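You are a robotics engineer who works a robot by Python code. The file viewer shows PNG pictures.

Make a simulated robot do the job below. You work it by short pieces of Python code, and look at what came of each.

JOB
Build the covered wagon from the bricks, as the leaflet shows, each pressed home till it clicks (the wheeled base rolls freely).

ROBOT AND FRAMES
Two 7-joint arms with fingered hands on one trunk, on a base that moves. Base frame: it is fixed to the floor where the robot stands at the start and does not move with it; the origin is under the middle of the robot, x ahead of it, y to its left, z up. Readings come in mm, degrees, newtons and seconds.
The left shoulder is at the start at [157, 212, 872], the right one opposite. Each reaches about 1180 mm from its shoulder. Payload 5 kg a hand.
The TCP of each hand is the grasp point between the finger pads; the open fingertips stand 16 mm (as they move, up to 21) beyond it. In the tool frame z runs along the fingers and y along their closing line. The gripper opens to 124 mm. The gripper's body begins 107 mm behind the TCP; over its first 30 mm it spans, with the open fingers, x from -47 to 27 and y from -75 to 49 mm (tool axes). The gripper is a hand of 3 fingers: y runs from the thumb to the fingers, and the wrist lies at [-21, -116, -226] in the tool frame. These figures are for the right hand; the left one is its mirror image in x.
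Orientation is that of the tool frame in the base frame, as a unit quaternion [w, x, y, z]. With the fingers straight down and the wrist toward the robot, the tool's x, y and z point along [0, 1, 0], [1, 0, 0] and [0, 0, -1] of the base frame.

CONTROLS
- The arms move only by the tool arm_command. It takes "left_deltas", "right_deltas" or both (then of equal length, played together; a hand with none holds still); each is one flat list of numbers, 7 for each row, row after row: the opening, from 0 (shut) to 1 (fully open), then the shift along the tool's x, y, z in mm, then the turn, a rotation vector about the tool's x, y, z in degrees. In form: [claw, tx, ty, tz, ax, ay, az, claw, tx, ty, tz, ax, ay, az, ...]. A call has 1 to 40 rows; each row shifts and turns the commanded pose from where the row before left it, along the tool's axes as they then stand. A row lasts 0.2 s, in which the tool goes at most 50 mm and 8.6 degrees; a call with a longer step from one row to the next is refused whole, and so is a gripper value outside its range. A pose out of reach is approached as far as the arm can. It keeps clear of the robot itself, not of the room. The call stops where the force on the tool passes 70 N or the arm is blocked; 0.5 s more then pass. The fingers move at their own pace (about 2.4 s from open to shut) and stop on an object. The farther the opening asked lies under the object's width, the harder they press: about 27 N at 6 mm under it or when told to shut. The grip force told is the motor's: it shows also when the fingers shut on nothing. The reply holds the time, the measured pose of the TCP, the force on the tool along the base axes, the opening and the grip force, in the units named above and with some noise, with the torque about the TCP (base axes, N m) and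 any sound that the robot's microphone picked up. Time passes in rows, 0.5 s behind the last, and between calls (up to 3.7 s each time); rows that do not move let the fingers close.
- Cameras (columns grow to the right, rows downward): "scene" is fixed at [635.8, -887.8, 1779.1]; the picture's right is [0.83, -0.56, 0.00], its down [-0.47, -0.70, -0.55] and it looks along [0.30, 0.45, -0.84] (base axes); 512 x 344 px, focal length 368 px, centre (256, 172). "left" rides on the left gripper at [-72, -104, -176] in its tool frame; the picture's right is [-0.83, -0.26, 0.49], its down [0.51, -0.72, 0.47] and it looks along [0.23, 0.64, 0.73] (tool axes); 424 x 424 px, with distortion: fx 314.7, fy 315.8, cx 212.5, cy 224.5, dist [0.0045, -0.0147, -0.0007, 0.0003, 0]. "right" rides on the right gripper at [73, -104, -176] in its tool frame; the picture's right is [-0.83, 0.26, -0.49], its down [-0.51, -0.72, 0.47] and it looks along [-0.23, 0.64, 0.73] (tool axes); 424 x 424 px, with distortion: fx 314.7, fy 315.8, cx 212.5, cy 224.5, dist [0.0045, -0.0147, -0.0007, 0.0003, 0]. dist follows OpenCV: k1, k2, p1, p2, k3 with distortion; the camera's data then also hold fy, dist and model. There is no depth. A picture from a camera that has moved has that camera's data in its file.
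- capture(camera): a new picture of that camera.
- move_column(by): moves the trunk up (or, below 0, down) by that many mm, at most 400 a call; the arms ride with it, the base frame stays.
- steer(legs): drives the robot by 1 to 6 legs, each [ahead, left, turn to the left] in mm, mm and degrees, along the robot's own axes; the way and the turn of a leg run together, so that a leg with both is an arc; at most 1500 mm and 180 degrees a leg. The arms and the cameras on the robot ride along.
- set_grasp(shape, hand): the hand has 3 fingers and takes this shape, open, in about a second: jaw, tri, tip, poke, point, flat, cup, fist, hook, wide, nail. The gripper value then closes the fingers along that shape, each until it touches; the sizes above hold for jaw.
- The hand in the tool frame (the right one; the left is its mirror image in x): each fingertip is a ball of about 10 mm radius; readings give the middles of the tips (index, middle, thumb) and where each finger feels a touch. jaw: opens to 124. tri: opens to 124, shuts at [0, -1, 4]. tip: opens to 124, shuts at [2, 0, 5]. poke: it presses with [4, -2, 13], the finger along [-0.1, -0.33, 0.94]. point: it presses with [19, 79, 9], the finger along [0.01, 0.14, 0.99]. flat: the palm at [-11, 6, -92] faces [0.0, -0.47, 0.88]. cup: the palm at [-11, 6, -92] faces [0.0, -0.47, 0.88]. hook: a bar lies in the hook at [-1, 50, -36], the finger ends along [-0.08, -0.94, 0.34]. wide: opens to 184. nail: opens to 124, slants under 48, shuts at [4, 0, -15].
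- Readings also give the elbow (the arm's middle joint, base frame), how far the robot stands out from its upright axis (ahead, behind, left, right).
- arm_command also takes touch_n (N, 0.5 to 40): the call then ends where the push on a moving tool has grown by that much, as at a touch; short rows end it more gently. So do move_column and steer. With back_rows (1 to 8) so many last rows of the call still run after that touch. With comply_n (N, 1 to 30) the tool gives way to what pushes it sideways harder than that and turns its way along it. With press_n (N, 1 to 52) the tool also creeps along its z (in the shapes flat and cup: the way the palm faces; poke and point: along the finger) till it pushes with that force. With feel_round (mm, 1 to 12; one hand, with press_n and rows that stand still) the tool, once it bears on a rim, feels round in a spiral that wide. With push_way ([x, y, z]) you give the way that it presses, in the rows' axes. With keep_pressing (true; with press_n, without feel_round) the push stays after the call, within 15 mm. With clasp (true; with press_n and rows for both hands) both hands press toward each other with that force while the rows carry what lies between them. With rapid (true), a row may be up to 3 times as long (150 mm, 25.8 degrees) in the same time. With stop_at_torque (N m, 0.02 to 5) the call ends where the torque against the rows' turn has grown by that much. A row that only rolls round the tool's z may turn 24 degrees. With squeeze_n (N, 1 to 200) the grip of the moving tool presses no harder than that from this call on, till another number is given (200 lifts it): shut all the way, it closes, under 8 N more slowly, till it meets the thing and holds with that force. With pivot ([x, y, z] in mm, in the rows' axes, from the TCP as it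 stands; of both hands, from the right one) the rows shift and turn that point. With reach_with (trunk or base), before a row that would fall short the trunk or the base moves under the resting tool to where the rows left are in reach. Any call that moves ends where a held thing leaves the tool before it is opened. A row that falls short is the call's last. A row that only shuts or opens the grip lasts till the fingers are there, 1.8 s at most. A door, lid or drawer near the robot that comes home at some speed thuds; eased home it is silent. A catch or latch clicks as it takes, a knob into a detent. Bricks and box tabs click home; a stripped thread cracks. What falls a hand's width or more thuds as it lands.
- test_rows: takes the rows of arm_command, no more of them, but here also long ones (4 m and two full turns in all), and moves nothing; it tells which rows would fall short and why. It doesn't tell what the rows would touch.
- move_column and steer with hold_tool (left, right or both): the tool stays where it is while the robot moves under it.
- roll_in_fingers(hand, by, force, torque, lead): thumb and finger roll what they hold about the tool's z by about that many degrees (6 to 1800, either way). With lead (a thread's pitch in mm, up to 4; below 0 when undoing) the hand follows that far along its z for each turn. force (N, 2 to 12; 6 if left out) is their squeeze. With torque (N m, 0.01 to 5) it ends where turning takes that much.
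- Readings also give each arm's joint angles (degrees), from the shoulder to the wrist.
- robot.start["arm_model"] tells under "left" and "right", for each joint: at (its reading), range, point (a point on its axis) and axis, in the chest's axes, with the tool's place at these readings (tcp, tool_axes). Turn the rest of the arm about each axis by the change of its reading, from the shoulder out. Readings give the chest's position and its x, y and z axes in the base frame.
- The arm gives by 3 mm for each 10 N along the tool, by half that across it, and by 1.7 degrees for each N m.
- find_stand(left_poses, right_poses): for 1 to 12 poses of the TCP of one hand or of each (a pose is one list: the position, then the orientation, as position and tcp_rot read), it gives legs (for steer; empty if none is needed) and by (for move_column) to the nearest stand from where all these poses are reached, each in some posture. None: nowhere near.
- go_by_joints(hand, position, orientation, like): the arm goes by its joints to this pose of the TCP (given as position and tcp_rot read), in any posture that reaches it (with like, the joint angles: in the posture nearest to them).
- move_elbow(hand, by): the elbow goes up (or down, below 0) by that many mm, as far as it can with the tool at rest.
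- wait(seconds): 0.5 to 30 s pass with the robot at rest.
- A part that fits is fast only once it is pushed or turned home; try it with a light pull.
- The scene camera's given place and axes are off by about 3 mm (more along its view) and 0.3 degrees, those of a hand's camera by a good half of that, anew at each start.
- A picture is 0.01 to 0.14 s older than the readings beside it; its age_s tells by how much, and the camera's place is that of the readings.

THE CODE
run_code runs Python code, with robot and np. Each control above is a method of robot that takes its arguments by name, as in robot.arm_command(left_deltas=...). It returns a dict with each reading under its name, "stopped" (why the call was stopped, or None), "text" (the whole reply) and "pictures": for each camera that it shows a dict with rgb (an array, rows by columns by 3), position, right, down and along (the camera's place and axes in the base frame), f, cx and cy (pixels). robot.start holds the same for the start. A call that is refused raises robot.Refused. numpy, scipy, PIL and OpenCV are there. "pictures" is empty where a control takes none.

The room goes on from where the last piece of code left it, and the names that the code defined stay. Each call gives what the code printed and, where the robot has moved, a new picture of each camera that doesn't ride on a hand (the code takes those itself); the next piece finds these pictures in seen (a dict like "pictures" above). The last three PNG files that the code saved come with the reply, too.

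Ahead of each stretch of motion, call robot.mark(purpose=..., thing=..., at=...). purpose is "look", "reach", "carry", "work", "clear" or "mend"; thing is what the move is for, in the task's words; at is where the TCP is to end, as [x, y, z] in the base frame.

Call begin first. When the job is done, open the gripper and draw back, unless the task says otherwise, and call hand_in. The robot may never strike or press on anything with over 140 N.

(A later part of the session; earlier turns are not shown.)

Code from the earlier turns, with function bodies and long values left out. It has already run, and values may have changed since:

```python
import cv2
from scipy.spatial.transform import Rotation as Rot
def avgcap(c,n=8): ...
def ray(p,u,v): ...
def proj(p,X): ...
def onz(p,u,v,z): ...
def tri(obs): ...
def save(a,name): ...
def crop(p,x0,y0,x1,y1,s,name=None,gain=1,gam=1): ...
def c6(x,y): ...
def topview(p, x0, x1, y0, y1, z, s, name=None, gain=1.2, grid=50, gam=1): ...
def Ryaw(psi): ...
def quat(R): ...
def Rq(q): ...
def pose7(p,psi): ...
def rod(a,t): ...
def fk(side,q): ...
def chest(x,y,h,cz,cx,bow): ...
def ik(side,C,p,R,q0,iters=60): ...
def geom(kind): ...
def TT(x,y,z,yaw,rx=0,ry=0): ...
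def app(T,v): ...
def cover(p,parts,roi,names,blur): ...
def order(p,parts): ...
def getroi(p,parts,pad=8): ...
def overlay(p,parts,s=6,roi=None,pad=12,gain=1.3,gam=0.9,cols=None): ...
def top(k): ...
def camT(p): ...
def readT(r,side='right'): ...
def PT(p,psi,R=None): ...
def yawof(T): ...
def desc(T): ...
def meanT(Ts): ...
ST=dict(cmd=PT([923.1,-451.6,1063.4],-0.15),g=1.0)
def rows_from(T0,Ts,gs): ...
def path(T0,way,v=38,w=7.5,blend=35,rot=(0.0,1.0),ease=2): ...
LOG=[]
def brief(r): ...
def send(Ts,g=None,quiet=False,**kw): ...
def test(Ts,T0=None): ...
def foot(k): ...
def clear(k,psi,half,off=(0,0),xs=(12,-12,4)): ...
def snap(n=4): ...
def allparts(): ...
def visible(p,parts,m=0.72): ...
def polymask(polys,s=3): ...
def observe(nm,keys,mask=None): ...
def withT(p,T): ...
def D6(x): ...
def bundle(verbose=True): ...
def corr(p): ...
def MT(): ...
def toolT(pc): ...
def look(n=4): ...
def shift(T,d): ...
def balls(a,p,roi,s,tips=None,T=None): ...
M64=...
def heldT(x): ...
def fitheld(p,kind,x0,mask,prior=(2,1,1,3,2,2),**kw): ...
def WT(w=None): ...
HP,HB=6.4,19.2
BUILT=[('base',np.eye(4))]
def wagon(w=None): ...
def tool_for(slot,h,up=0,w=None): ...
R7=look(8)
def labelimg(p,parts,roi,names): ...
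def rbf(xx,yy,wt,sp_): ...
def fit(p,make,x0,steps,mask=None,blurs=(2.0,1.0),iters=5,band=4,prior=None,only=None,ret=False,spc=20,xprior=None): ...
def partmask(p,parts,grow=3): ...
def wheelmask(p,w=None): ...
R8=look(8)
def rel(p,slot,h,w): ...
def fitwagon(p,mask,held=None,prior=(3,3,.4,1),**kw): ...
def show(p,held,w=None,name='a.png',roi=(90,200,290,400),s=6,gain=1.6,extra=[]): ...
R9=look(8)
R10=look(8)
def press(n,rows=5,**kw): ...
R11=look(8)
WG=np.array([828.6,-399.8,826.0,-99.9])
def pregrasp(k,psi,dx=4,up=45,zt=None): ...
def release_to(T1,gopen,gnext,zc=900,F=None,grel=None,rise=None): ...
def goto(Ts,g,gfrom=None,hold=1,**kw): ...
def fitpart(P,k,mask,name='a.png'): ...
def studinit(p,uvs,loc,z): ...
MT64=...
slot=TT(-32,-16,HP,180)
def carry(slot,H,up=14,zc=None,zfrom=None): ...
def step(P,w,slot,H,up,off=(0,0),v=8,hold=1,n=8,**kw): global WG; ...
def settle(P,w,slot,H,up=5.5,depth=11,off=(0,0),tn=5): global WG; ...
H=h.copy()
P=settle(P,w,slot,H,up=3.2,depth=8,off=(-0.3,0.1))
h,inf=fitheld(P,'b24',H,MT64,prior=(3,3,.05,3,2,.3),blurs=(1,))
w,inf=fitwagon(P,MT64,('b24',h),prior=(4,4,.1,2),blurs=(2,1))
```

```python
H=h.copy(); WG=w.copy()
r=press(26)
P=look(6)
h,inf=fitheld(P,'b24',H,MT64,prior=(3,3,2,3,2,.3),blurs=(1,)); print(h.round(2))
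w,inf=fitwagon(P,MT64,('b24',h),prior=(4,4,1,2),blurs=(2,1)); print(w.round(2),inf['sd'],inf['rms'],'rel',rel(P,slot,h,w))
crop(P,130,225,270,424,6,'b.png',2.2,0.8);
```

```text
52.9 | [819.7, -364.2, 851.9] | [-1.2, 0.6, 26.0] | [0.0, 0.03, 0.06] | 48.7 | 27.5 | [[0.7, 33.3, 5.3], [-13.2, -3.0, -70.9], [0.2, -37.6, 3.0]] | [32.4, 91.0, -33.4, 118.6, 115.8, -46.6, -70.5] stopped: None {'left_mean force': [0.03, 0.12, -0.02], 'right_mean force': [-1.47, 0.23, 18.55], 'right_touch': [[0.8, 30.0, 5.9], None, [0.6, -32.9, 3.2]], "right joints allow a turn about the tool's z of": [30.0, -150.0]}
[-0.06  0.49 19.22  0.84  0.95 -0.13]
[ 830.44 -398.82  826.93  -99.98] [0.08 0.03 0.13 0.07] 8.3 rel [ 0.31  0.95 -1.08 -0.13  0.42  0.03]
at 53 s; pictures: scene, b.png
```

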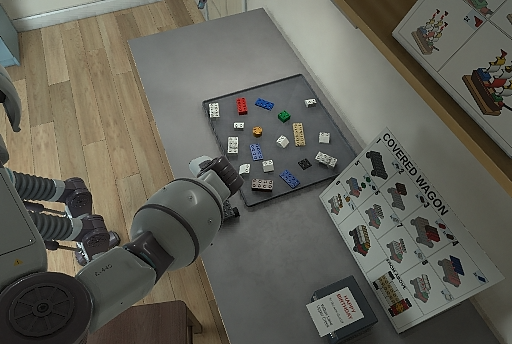

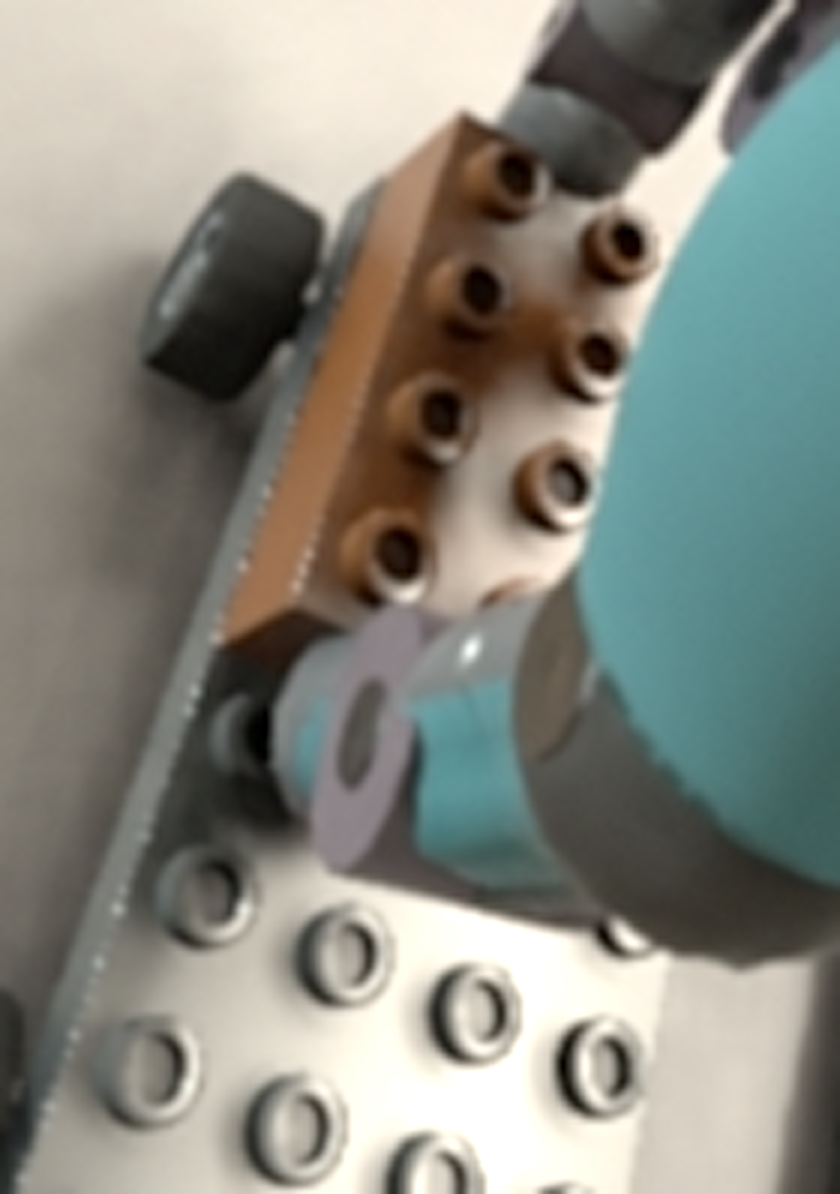

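```python
print([(r['clock'],r.get('heard')) for r in LOG if r.get('heard')])
def relfit(P,kind,slot,h,mask,w0=None):
    """purely relative: both level, depth from scale"""
    w0=WG if w0 is None else w0
    mk=mask&wheelmask(P,w0)&partmask(P,[(kind,toolT(P)@heldT(h))])
    w,inf=fit(P,lambda x:wagon(x),w0,[.25,.25,.25,.3],mask=mk,blurs=(1,),iters=8)
    D=toolT(P)@heldT(h); x0=[*D[:3,3],np.degrees(np.arctan2(D[1,0],D[0,0]))]
    x,inf2=fit(P,lambda x:[(kind,TT(*x))],x0,[.25,.25,.25,.5],mask=mask,blurs=(1,),iters=8)
    R_=np.linalg.inv(WT(w))@TT(*x); print('wagon',w.round(2),inf['rms'],'part',x.round(2),inf2['rms'],'rel',(R_[:3,3]-slot[:3,3]).round(2))
relfit(P,'b24',slot,h,MT64)
b=BUILT.pop()
for p in(R10,R11): relfit(p,'b24',TT(-32,16,HP,180),[-4.2,-1.5,21,0.5,0,0],M64,np.array([828,-400.5,826,-99.9]))
BUILT.append(b)
```

```text
[(25.1, 'click')]
wagon [ 830.4  -398.85  827.07 -100.  ] 8.4 part [ 820.41 -365.85  833.78   79.99] 8.0 rel [1.24 0.43 0.31]
wagon [ 827.74 -401.5   827.45  -99.94] 7.2 part [ 848.96 -372.95  837.66   80.28] 9.4 rel [ 0.22 -0.02  3.81]
wagon [ 828.   -399.39  825.17  -99.95] 7.5 part [ 849.4  -370.63  831.58   80.26] 9.7 rel [-0.02  0.11  0.02]
at 53 s; pictures: none, as the robot has not moved
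```

```python
robot.mark(purpose="mend",thing=ST['thing'],at=[819,-364,858])
cur=toolT(P); ST['cmd']=shift(cur,[0,0,-12.5])
vdir=WT()[:3,1]
r=send([shift(cur,[0,0,-6]),shift(cur,[0,0,1]),shift(cur,np.array([0,0,5.5])-0.7*vdir),shift(cur,np.array([0,0,5.5])-0.7*vdir)])
P=look(8)
def relfit(P,kind,slot,h,mask,w0=None,zprior=None,blurs=(1.7,1)):
    w0=WG if w0 is None else w0
    D=toolT(P)@heldT(h); x0=[*D[:3,3],np.degrees(np.arctan2(D[1,0],D[0,0]))]
    x,inf2=fit(P,lambda x:[(kind,TT(*x))],x0,[.25,.25,.25,.5],mask=mask,blurs=blurs,iters=8)
    mk=mask&wheelmask(P,w0)&partmask(P,[(kind,TT(*x))])
    w,inf=fit(P,lambda x:wagon(x),w0,[.25,.25,.25,.3],mask=mk,blurs=blurs,iters=8)
    R_=np.linalg.inv(WT(w))@TT(*x); hh=toheld(np.linalg.inv(toolT(P))@TT(*x))
    print('wagon',w.round(2),inf['rms'],'held',hh.round(2),inf2['rms'],'rel',rel(P,slot,hh,w)); return hh,w
def toheld(D):
    F=np.eye(4); F[:3,:3]=Ryaw(0); A=F@D; y=np.degrees(np.arctan2(A[1,0],A[0,0])); rv=np.degrees(Rot.from_matrix(Rot.from_euler('z',-y,degrees=True).as_matrix()@A[:3,:3]).as_rotvec())
    return np.array([A[1,3],A[0,3],-A[2,3],y,rv[0],rv[1]])
h,w=relfit(P,'b24',slot,H,MT64)
crop(P,130,225,270,424,6,'b.png',2.2,0.8);
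```

```text
53.9 | [819.7, -366.4, 859.9] | [0.5, 0.8, -0.1] | [-0.04, 0.05, 0.02] | 48.1 | 26.7 | [[0.7, 33.3, 5.3], [-13.2, -3.0, -70.9], [-0.1, -37.4, 2.3]] | [32.6, 92.2, -33.2, 119.2, 116.9, -46.6, -70.6] stopped: None {'right_touch': [[0.7, 30.1, 5.2], None, [-0.1, -34.0, 4.1]], "right joints allow a turn about the tool's z of": [30.0, -150.0]}
wagon [ 829.44 -400.02  827.58  -99.87] 7.8 held [ 0.06  0.31 20.06  0.84  0.61  0.03] 7.5 rel [ 0.43  1.03  6.18  0.   -0.   -0.07]
at 54 s; pictures: scene, b.png
```

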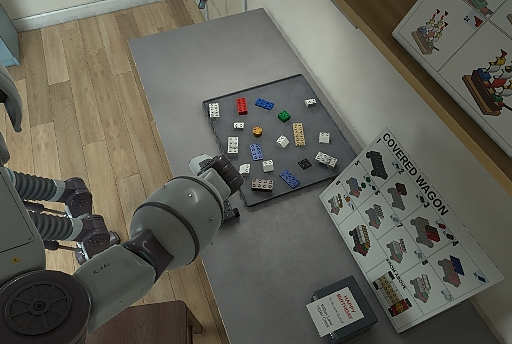

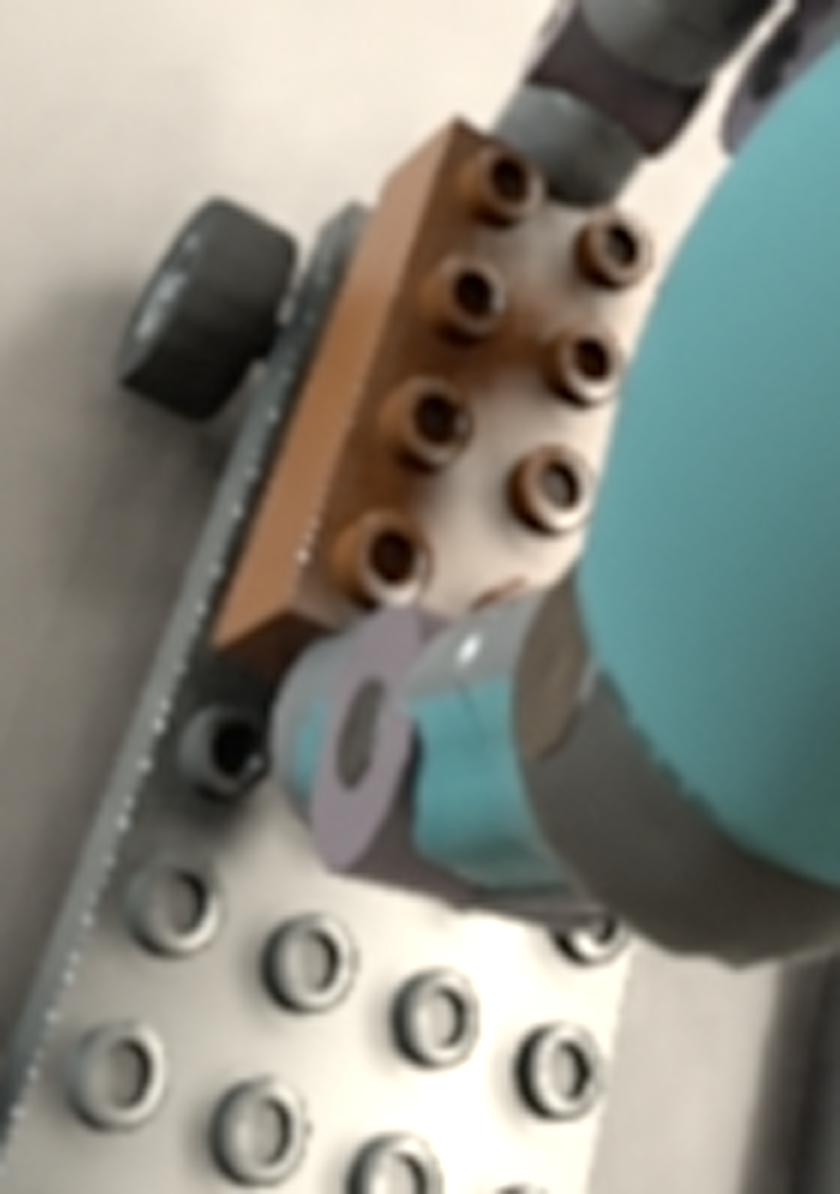

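```python
H,inf=fitheld(P,'b24',[0.35,-0.4,19.0,0.8,0.5,0.0],MT64,prior=(3,3,.05,3,1,.3),blurs=(1,)); print(H.round(2))
def wfix(P,mask,held,z,w0=None,blurs=(1.7,1)):
    w0=(WG if w0 is None else w0).copy(); w0[2]=z
    mk=mask&wheelmask(P,w0)
    if held: mk=mk&partmask(P,[(held[0],toolT(P)@heldT(held[1]))])
    w,inf=fit(P,lambda x:wagon([x[0],x[1],z,x[2]]),w0[[0,1,3]],[.25,.25,.3],mask=mk,blurs=blurs,iters=8); return np.array([w[0],w[1],z,w[2]])
WG=w.copy(); w=wfix(P,MT64,('b24',H),826.5); print(w.round(2),rel(P,slot,H,w))
P=step(P,w,slot,H,6.3,off=(-0.2,-0.6))
h,w=relfit(P,'b24',slot,H,MT64); w2=wfix(P,MT64,('b24',H),826.5,w); print(w2.round(2),rel(P,slot,H,w2))
crop(P,130,225,270,424,6,'b.png',2.2,0.8);
```

```text
[ 0.38 -0.27 18.98  0.81  0.29 -0.09]
[ 829.99 -399.87  826.5   -99.87] [ 1.25  0.17  8.32  0.32  0.13 -0.1 ]
54.3 | [819.6, -364.3, 858.8] | [-1.0, -0.4, 0.2] | [-0.01, 0.02, -0.01] | 48.1 | 26.8 | [[0.7, 33.3, 5.3], [-13.2, -3.0, -70.9], [-0.1, -37.4, 2.3]] | [32.6, 91.9, -33.3, 119.2, 116.5, -46.6, -70.3] stopped: None {'right_touch': [[0.9, 29.9, 5.1], None, [0.3, -33.9, 4.5]], "right joints allow a turn about the tool's z of": [30.0, -150.0]}
wagon [ 829.19 -399.96  828.95  -99.66] 7.8 held [-0.38  0.77 20.93  0.94  0.44  0.08] 7.4 rel [-1.68  1.14  2.61  0.   -0.   -0.17]
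[ 830.42 -399.67  826.5   -99.75] [-0.13 -0.88  7.    0.15  0.18 -0.22]
at 54 s; pictures: scene, b.png
```

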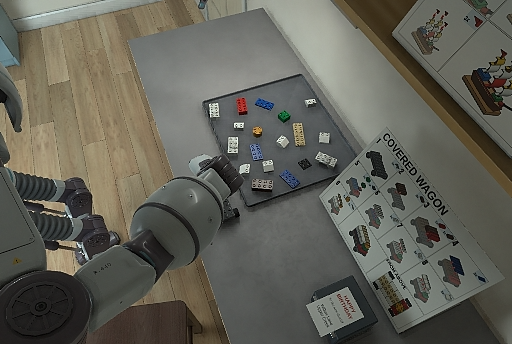

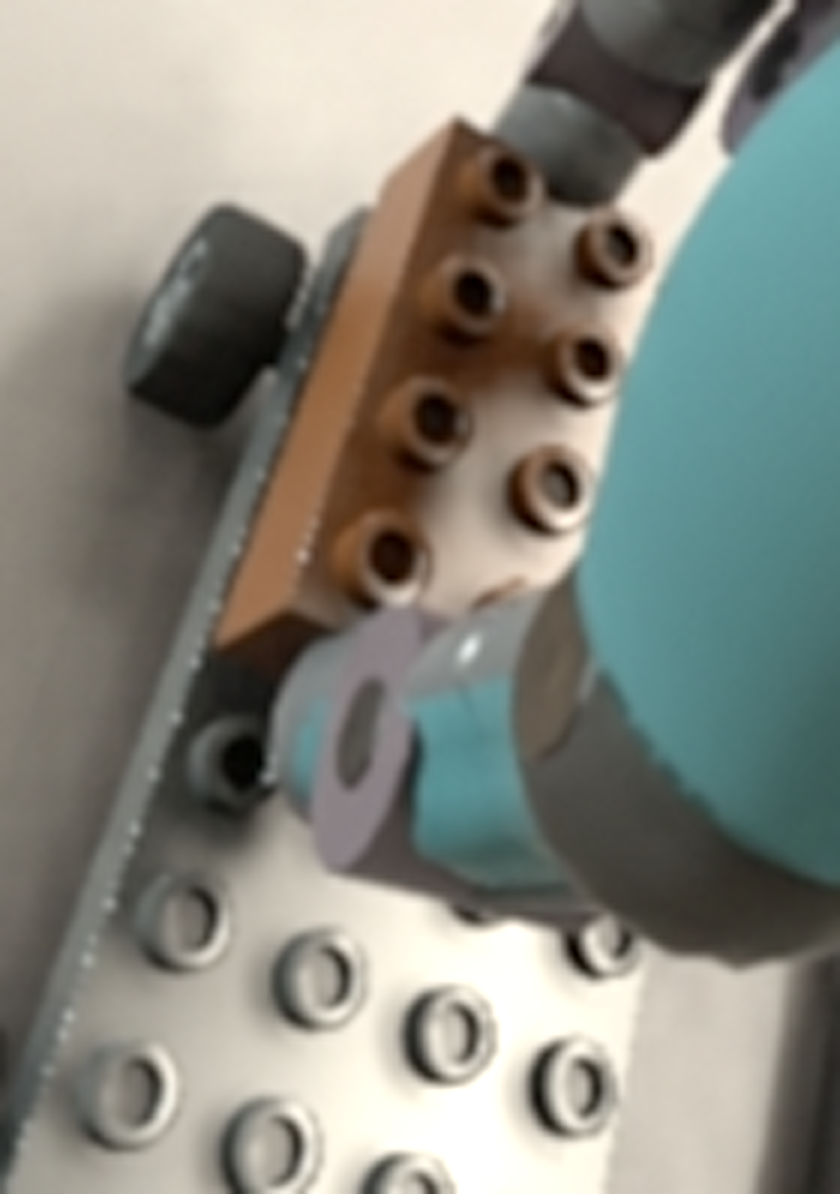

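```python
P=settle(P,w2,slot,H,up=5.5,depth=10,off=(-0.5,-0.1))
h,w=relfit(P,'b24',slot,H,MT64); w2=wfix(P,MT64,('b24',H),826.5,w); print(w2.round(2),rel(P,slot,H,w2))
crop(P,130,225,270,424,6,'b.png',2.2,0.8);
```

```text
[819.4, -363.1, 855.0] [0.6, -0.2, 0.7] [0.02, 0.01, -0.02] None stopped in row 5 (right hand): the force on the tool changed by as much as was asked; the commanded pose now lies on the row's line, as far along as the tool got
wagon [ 829.66 -397.83  828.16  -99.74] 8.2 held [ 0.09 -0.07 19.29  0.71  0.3  -0.22] 7.6 rel [-0.07  0.98  0.43  0.    0.    0.25]
[ 830.55 -397.61  826.5   -99.77] [ 0.51 -0.17  2.39  0.01 -0.13  0.37]
at 56 s; pictures: scene, b.png
```

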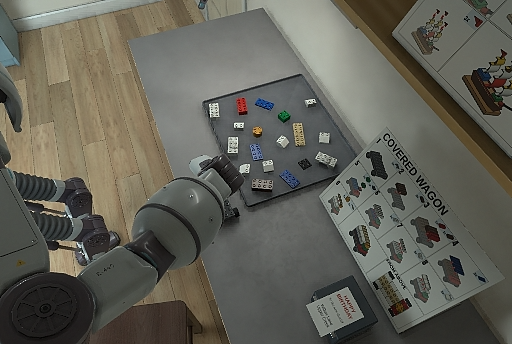

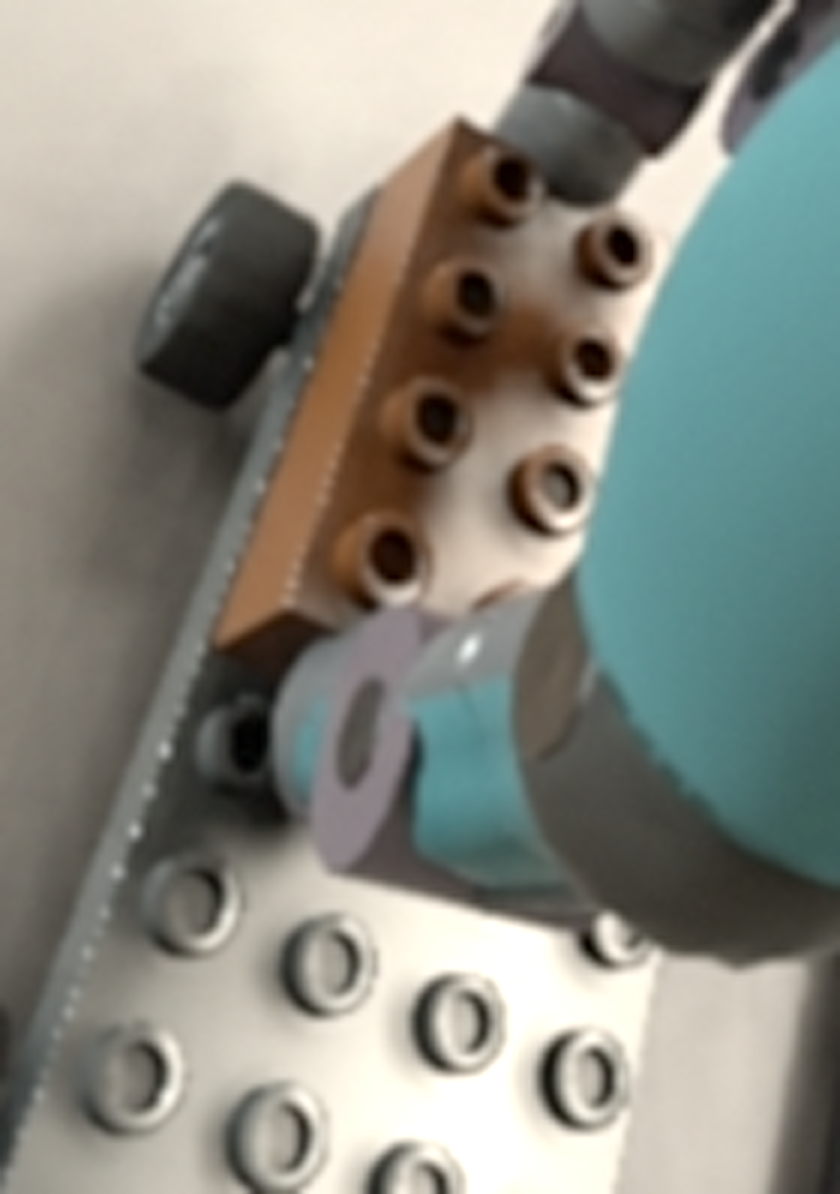

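```python
WG=w2.copy(); Pb=P
r=press(32)
P=look(6)
h,w=relfit(P,'b24',slot,H,MT64)
crop(P,130,225,270,424,6,'b.png',2.2,0.8);
```

```text
57.1 | [820.9, -362.5, 851.7] | [-0.9, 0.6, 30.0] | [-0.22, 0.09, 0.03] | 48.7 | 27.1 | [[0.7, 33.3, 5.3], [-13.2, -3.0, -70.9], [-0.1, -37.4, 2.3]] | [32.4, 90.2, -32.8, 118.4, 114.7, -47.9, -69.6] stopped: None {'left_mean force': [0.42, 0.12, 0.12], 'right_mean force': [-0.77, 0.31, 21.3], 'right_touch': [[0.9, 30.5, 5.0], None, [1.5, -34.9, 4.6]], "right joints allow a turn about the tool's z of": [30.0, -150.0]}
wagon [ 830.37 -398.15  827.83  -99.87] 8.0 held [ 0.04 -0.33 17.14  0.59  0.41 -0.24] 7.4 rel [0.26 1.07 0.02 0.   0.   0.07]
at 57 s; pictures: scene, b.png
```

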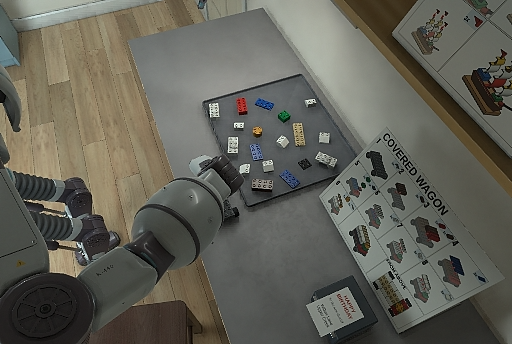

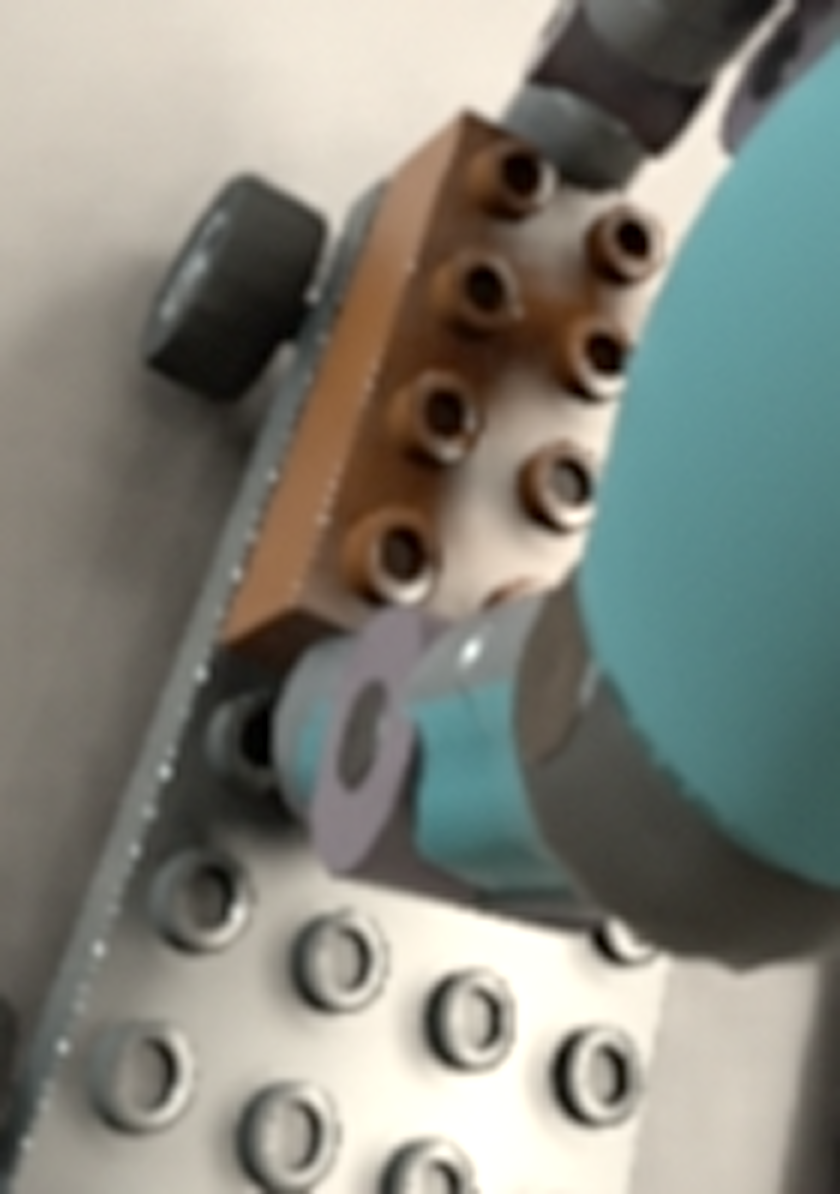

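```python
def jointfit(P,kind,slot,h,mask,w0,zrel,near=None,wz=None,blurs=(1.5,1),ret=False):
    """wagon and held part in one fit; their height difference is given"""
    r0=rel(P,slot,h,w0); mk=mask&wheelmask(P,w0)
    if near is not None:
        mk=mk&~partmask(P,[(kind,toolT(P)@heldT(h))],near)
    def mkp(x): return wagon(x[:4])+[(kind,WT(x[:4])@TT(x[4],x[5],zrel,0)@slot@TT(0,0,0,x[6]))]
    x,inf=fit(P,mkp,list(w0)+[r0[0],r0[1],r0[5]],[.25,.25,.25,.3,.25,.25,.5],mask=mk,blurs=blurs,iters=8,prior=[9,9,wz or 9,3,9,9,3],ret=ret)
    print('joint',x.round(2),inf['sd'],inf['rms']); return x,inf,mkp
for near in(None,25,12):
    x,inf,mkp=jointfit(Pb,'b24',slot,H,MT64,w2,3.8,near,wz=1,ret=True)
ro=(160,235,220,300)
a=crop(Pb,*ro,12,gain=2.2,gam=.8); b=overlay(Pb,mkp(x)[:1]+mkp(x)[-1:],12,roi=ro,gain=2.2,gam=.8,cols=[(0,255,255),(255,255,0)]); save(np.hstack([a,b]),'a.png')
save(cv2.resize(inf['pair']*1.8,None,fx=4,fy=4,interpolation=cv2.INTER_CUBIC),'b.png')
```

```text
joint [ 8.3049e+02 -3.9766e+02  8.2671e+02 -9.9830e+01  1.3600e+00 -5.6000e-01
  2.5000e-01] [0.06 0.03 0.12 0.07 0.08 0.09 0.14] 8.2
joint [ 831.62 -395.63  824.74 -100.44    2.59   -0.91    1.15] [0.14 0.2  0.24 0.17 0.24 0.12 0.19] 7.3
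joint [ 8.3153e+02 -3.9671e+02  8.2458e+02 -9.9780e+01  1.2000e+00 -5.9000e-01
  4.0000e-01] [0.14 0.26 0.22 0.2  0.31 0.12 0.2 ] 7.4
at 57 s; pictures: a.png, b.png
```

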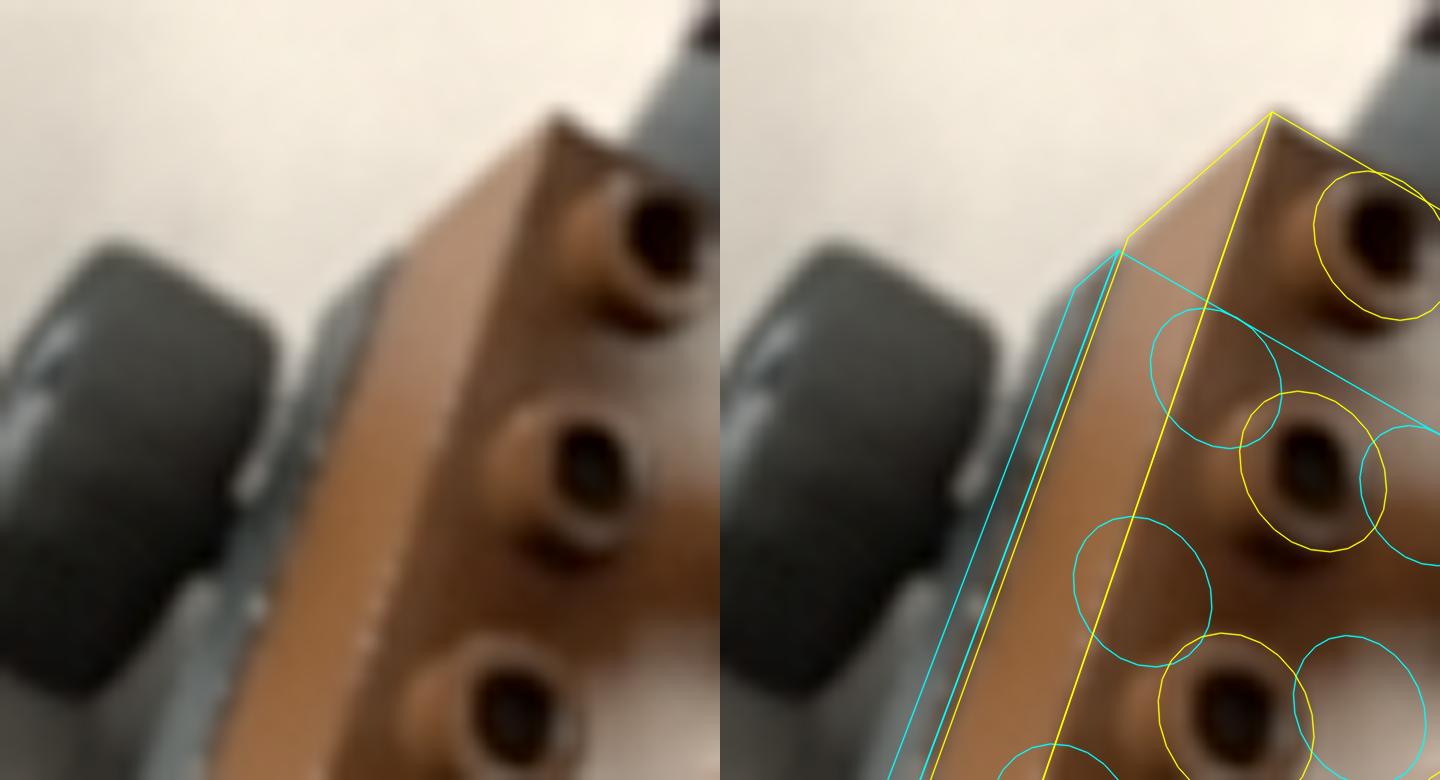

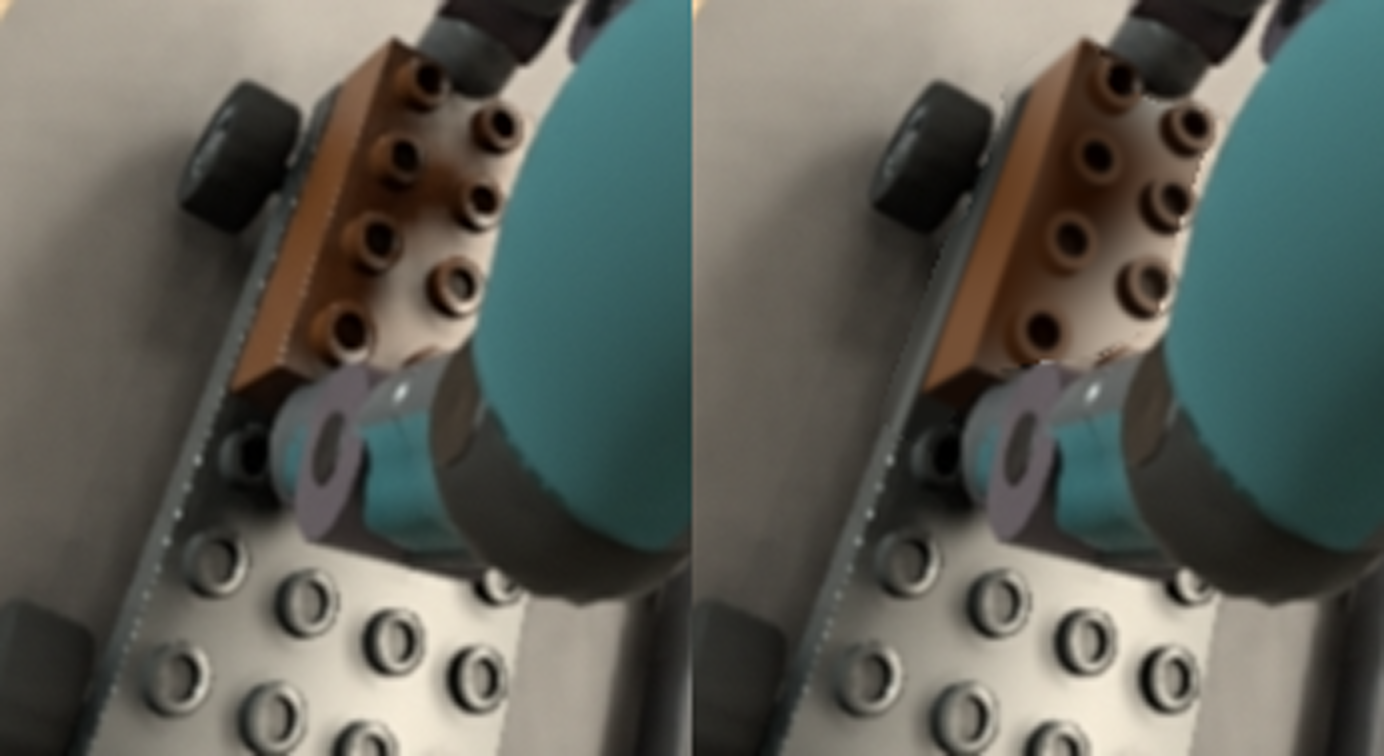

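```python
robot.mark(purpose="work",thing=ST['thing'],at=[820,-363,849])
r=press(44)
P=look(6)
h,w=relfit(P,'b24',slot,H,MT64)
crop(P,130,225,270,424,6,'b.png',2.2,0.8);
```

```text
58.5 | [820.5, -362.7, 850.8] | [-1.0, 0.5, 43.5] | [-0.65, 0.22, 0.0] | 49.3 | 27.1 | [[0.7, 33.3, 5.3], [-13.2, -3.0, -70.9], [-0.1, -37.4, 2.3]] | [32.6, 89.8, -32.7, 118.5, 113.0, -48.4, -68.2] stopped: None {'left_mean force': [-0.15, -0.04, -0.02], 'right_mean force': [-0.82, 0.05, 39.7], 'right_touch': [[1.0, 30.4, 5.3], None, [1.4, -36.8, 6.7]], "right joints allow a turn about the tool's z of": [30.0, -150.0]}
wagon [ 829.94 -398.45  827.7   -99.75] 8.2 held [ 0.03 -0.46 15.78  0.53  0.46 -1.2 ] 7.5 rel [ 0.45  1.15  0.32  0.    0.   -0.13]
at 58 s; pictures: scene, b.png
```

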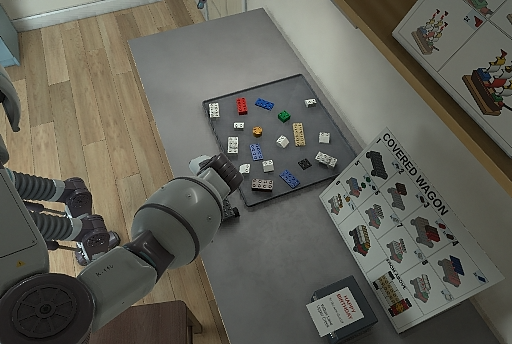

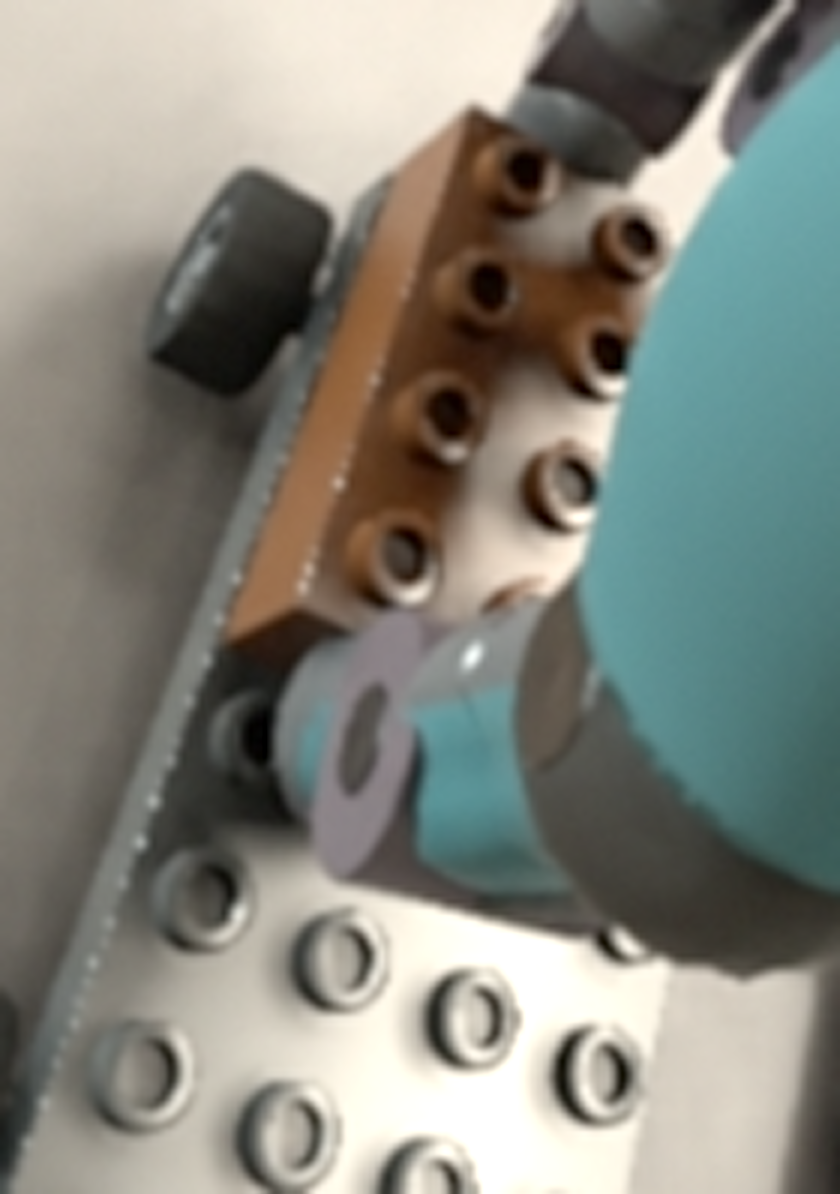

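```python
P44=P
r=robot.arm_command(right_deltas=[0,0,0,-7,0,0,0]*3); ST['r']=r; brief(r)
P=look(8)
b=BUILT.pop()
for nm,p in [('R7',R7),('R8',R8),('R9',R9),('R11',R11)]:
    w0=np.array([828.8,-401.3,826,-99.9]); mk=M64&wheelmask(p,w0)&partmask(p,[('b24',toolT(p)@heldT([-4.2,-1.5,21,0.5,0,0]))])
    o=[]
    for extra in([],[('b24',WT(w0)@TT(-32,-16,0,0)),('b24',WT(w0)@TT(-16,-16,0,0)),('b24',WT(w0)@TT(-16,16,0,0))]):
        w,inf=fit(p,lambda x:wagon(x),w0,[.25,.25,.25,.3],mask=mk&partmask(p,extra) if extra else mk,blurs=(2,1),iters=8); o.append(w.round(2))
    print(nm,o,(p['read'][2,3]-toolT(p)[2,3]).round(2))
BUILT.append(b)
h,w=relfit(P,'b24',slot,H,MT64); print(desc(toolT(P)),desc(P['read']))
crop(P,130,225,270,424,6,'b.png',2.2,0.8);
```

```text
59.5 | [820.8, -363.9, 851.6] | [-0.4, -0.5, 0.6] | [-0.01, 0.04, -0.02] | 48.6 | 27.0 | [[0.7, 33.3, 5.3], [-13.2, -3.0, -70.9], [-0.1, -37.4, 2.3]] | [32.5, 90.4, -32.6, 118.7, 114.6, -48.0, -69.2] stopped: None {'right_touch': [[1.3, 30.6, 4.8], None, [0.3, -33.7, 2.8]], "right joints allow a turn about the tool's z of": [30.0, -150.0]}
R7 [array([ 829.86, -401.55,  825.41,  -99.93]), array([ 829.78, -401.64,  826.17, -100.08])] 0.45
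R8 [array([ 828.9 , -401.98,  825.93,  -99.75]), array([ 828.91, -402.04,  826.34,  -99.93])] 0.73
R9 [array([ 829.29, -401.61,  826.36,  -99.78]), array([ 829.1 , -401.69,  827.46,  -99.98])] -1.12
R11 [array([ 827.99, -399.39,  825.13,  -99.98]), array([ 827.68, -399.48,  826.28, -100.1 ])] 0.94
wagon [ 831.25 -399.36  828.72  -99.94] 8.0 held [-0.32 -0.12 18.42  0.7   0.31 -0.37] 7.5 rel [-0.27  1.71  0.04  0.    0.    0.19]
[ 8.2237e+02 -3.6480e+02  8.5358e+02  7.9550e+01  3.7000e-01 -3.2000e-01] [ 8.208e+02 -3.639e+02  8.516e+02  7.967e+01  3.200e-01 -2.600e-01]
at 59 s; pictures: scene, b.png
```

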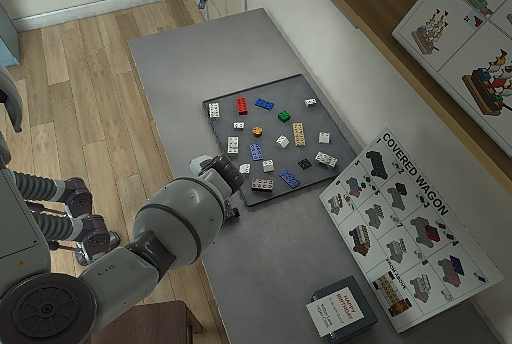

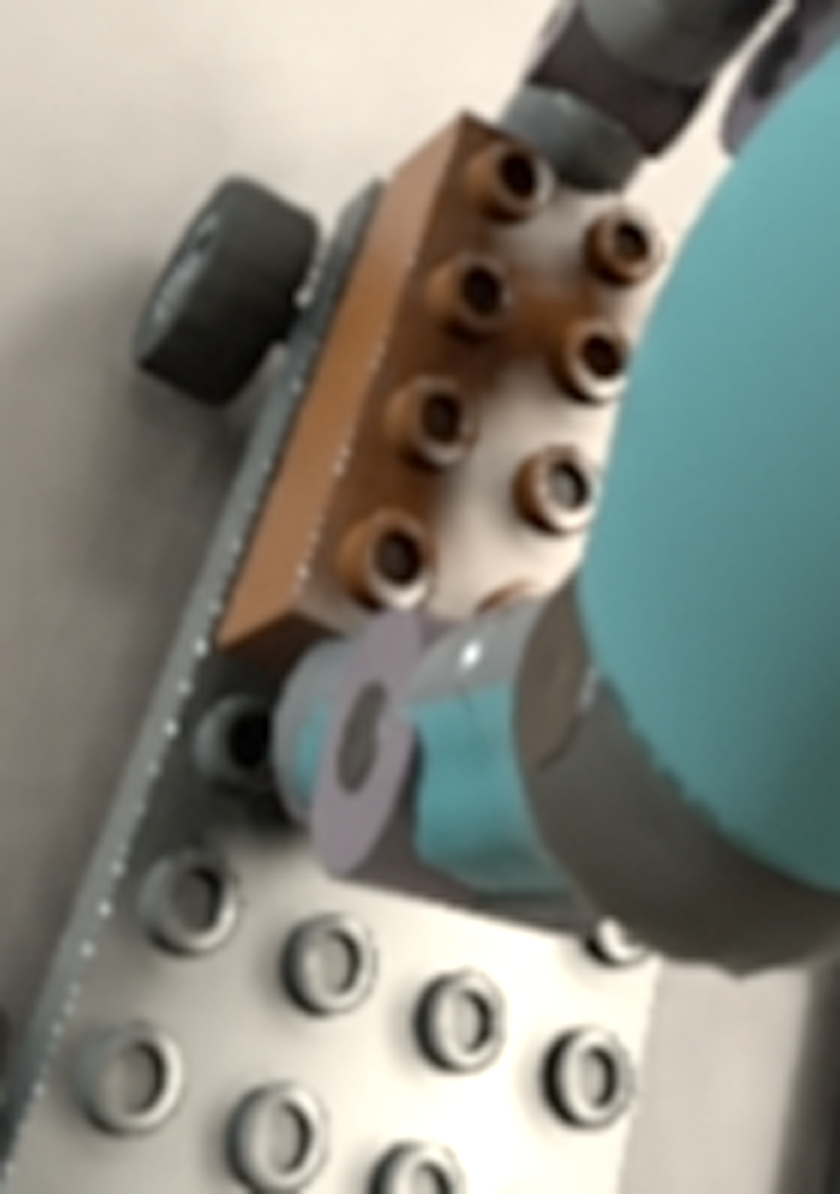

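```python
WG=np.array([830.8,-398.3,826.0,-99.9])
robot.mark(purpose="work",thing=ST['thing'],at=[821,-366,872])
cur=meanT([toolT(P),P['read']]); ST['cmd']=cur.copy()
r=send([cur],g=0.56)
T1=shift(cur,[0,0,36])
r=send(path(cur,[T1],v=14,ease=1))
P=look(10)
crop(P,100,220,300,424,6,'b.png',2.0,0.8)
save(overlay(P,wagon()+[('b24',WT()@slot)],6,roi=(100,220,300,424),gain=2,gam=.8),'a.png')
```

```text
60.8 | [820.5, -363.7, 851.3] | [-0.2, 0.4, 0.2] | [0.0, 0.03, -0.02] | 68.6 | 0.1 | [[0.0, 43.9, 4.7], [-13.3, -4.8, -58.9], [0.3, -46.4, 2.8]] | [32.4, 90.4, -32.7, 118.7, 114.7, -48.0, -69.3] stopped: None {'left_mean force': [-0.05, -0.24, 0.12], 'right_mean force': [-0.05, -0.05, -0.19], "right joints allow a turn about the tool's z of": [30.0, -150.0]}
62.0 | [819.9, -362.9, 889.6] | [0.9, 0.2, -0.9] | [-0.03, -0.02, 0.02] | 68.8 | 0.2 | [[0.0, 43.9, 4.7], [-13.0, -3.2, -58.1], [0.3, -46.4, 2.8]] | [33.6, 94.0, -31.6, 120.6, 118.2, -48.4, -68.9] stopped: None {"right joints allow a turn about the tool's z of": [30.0, -150.0]}
at 62 s; pictures: scene, b.png, a.png
```

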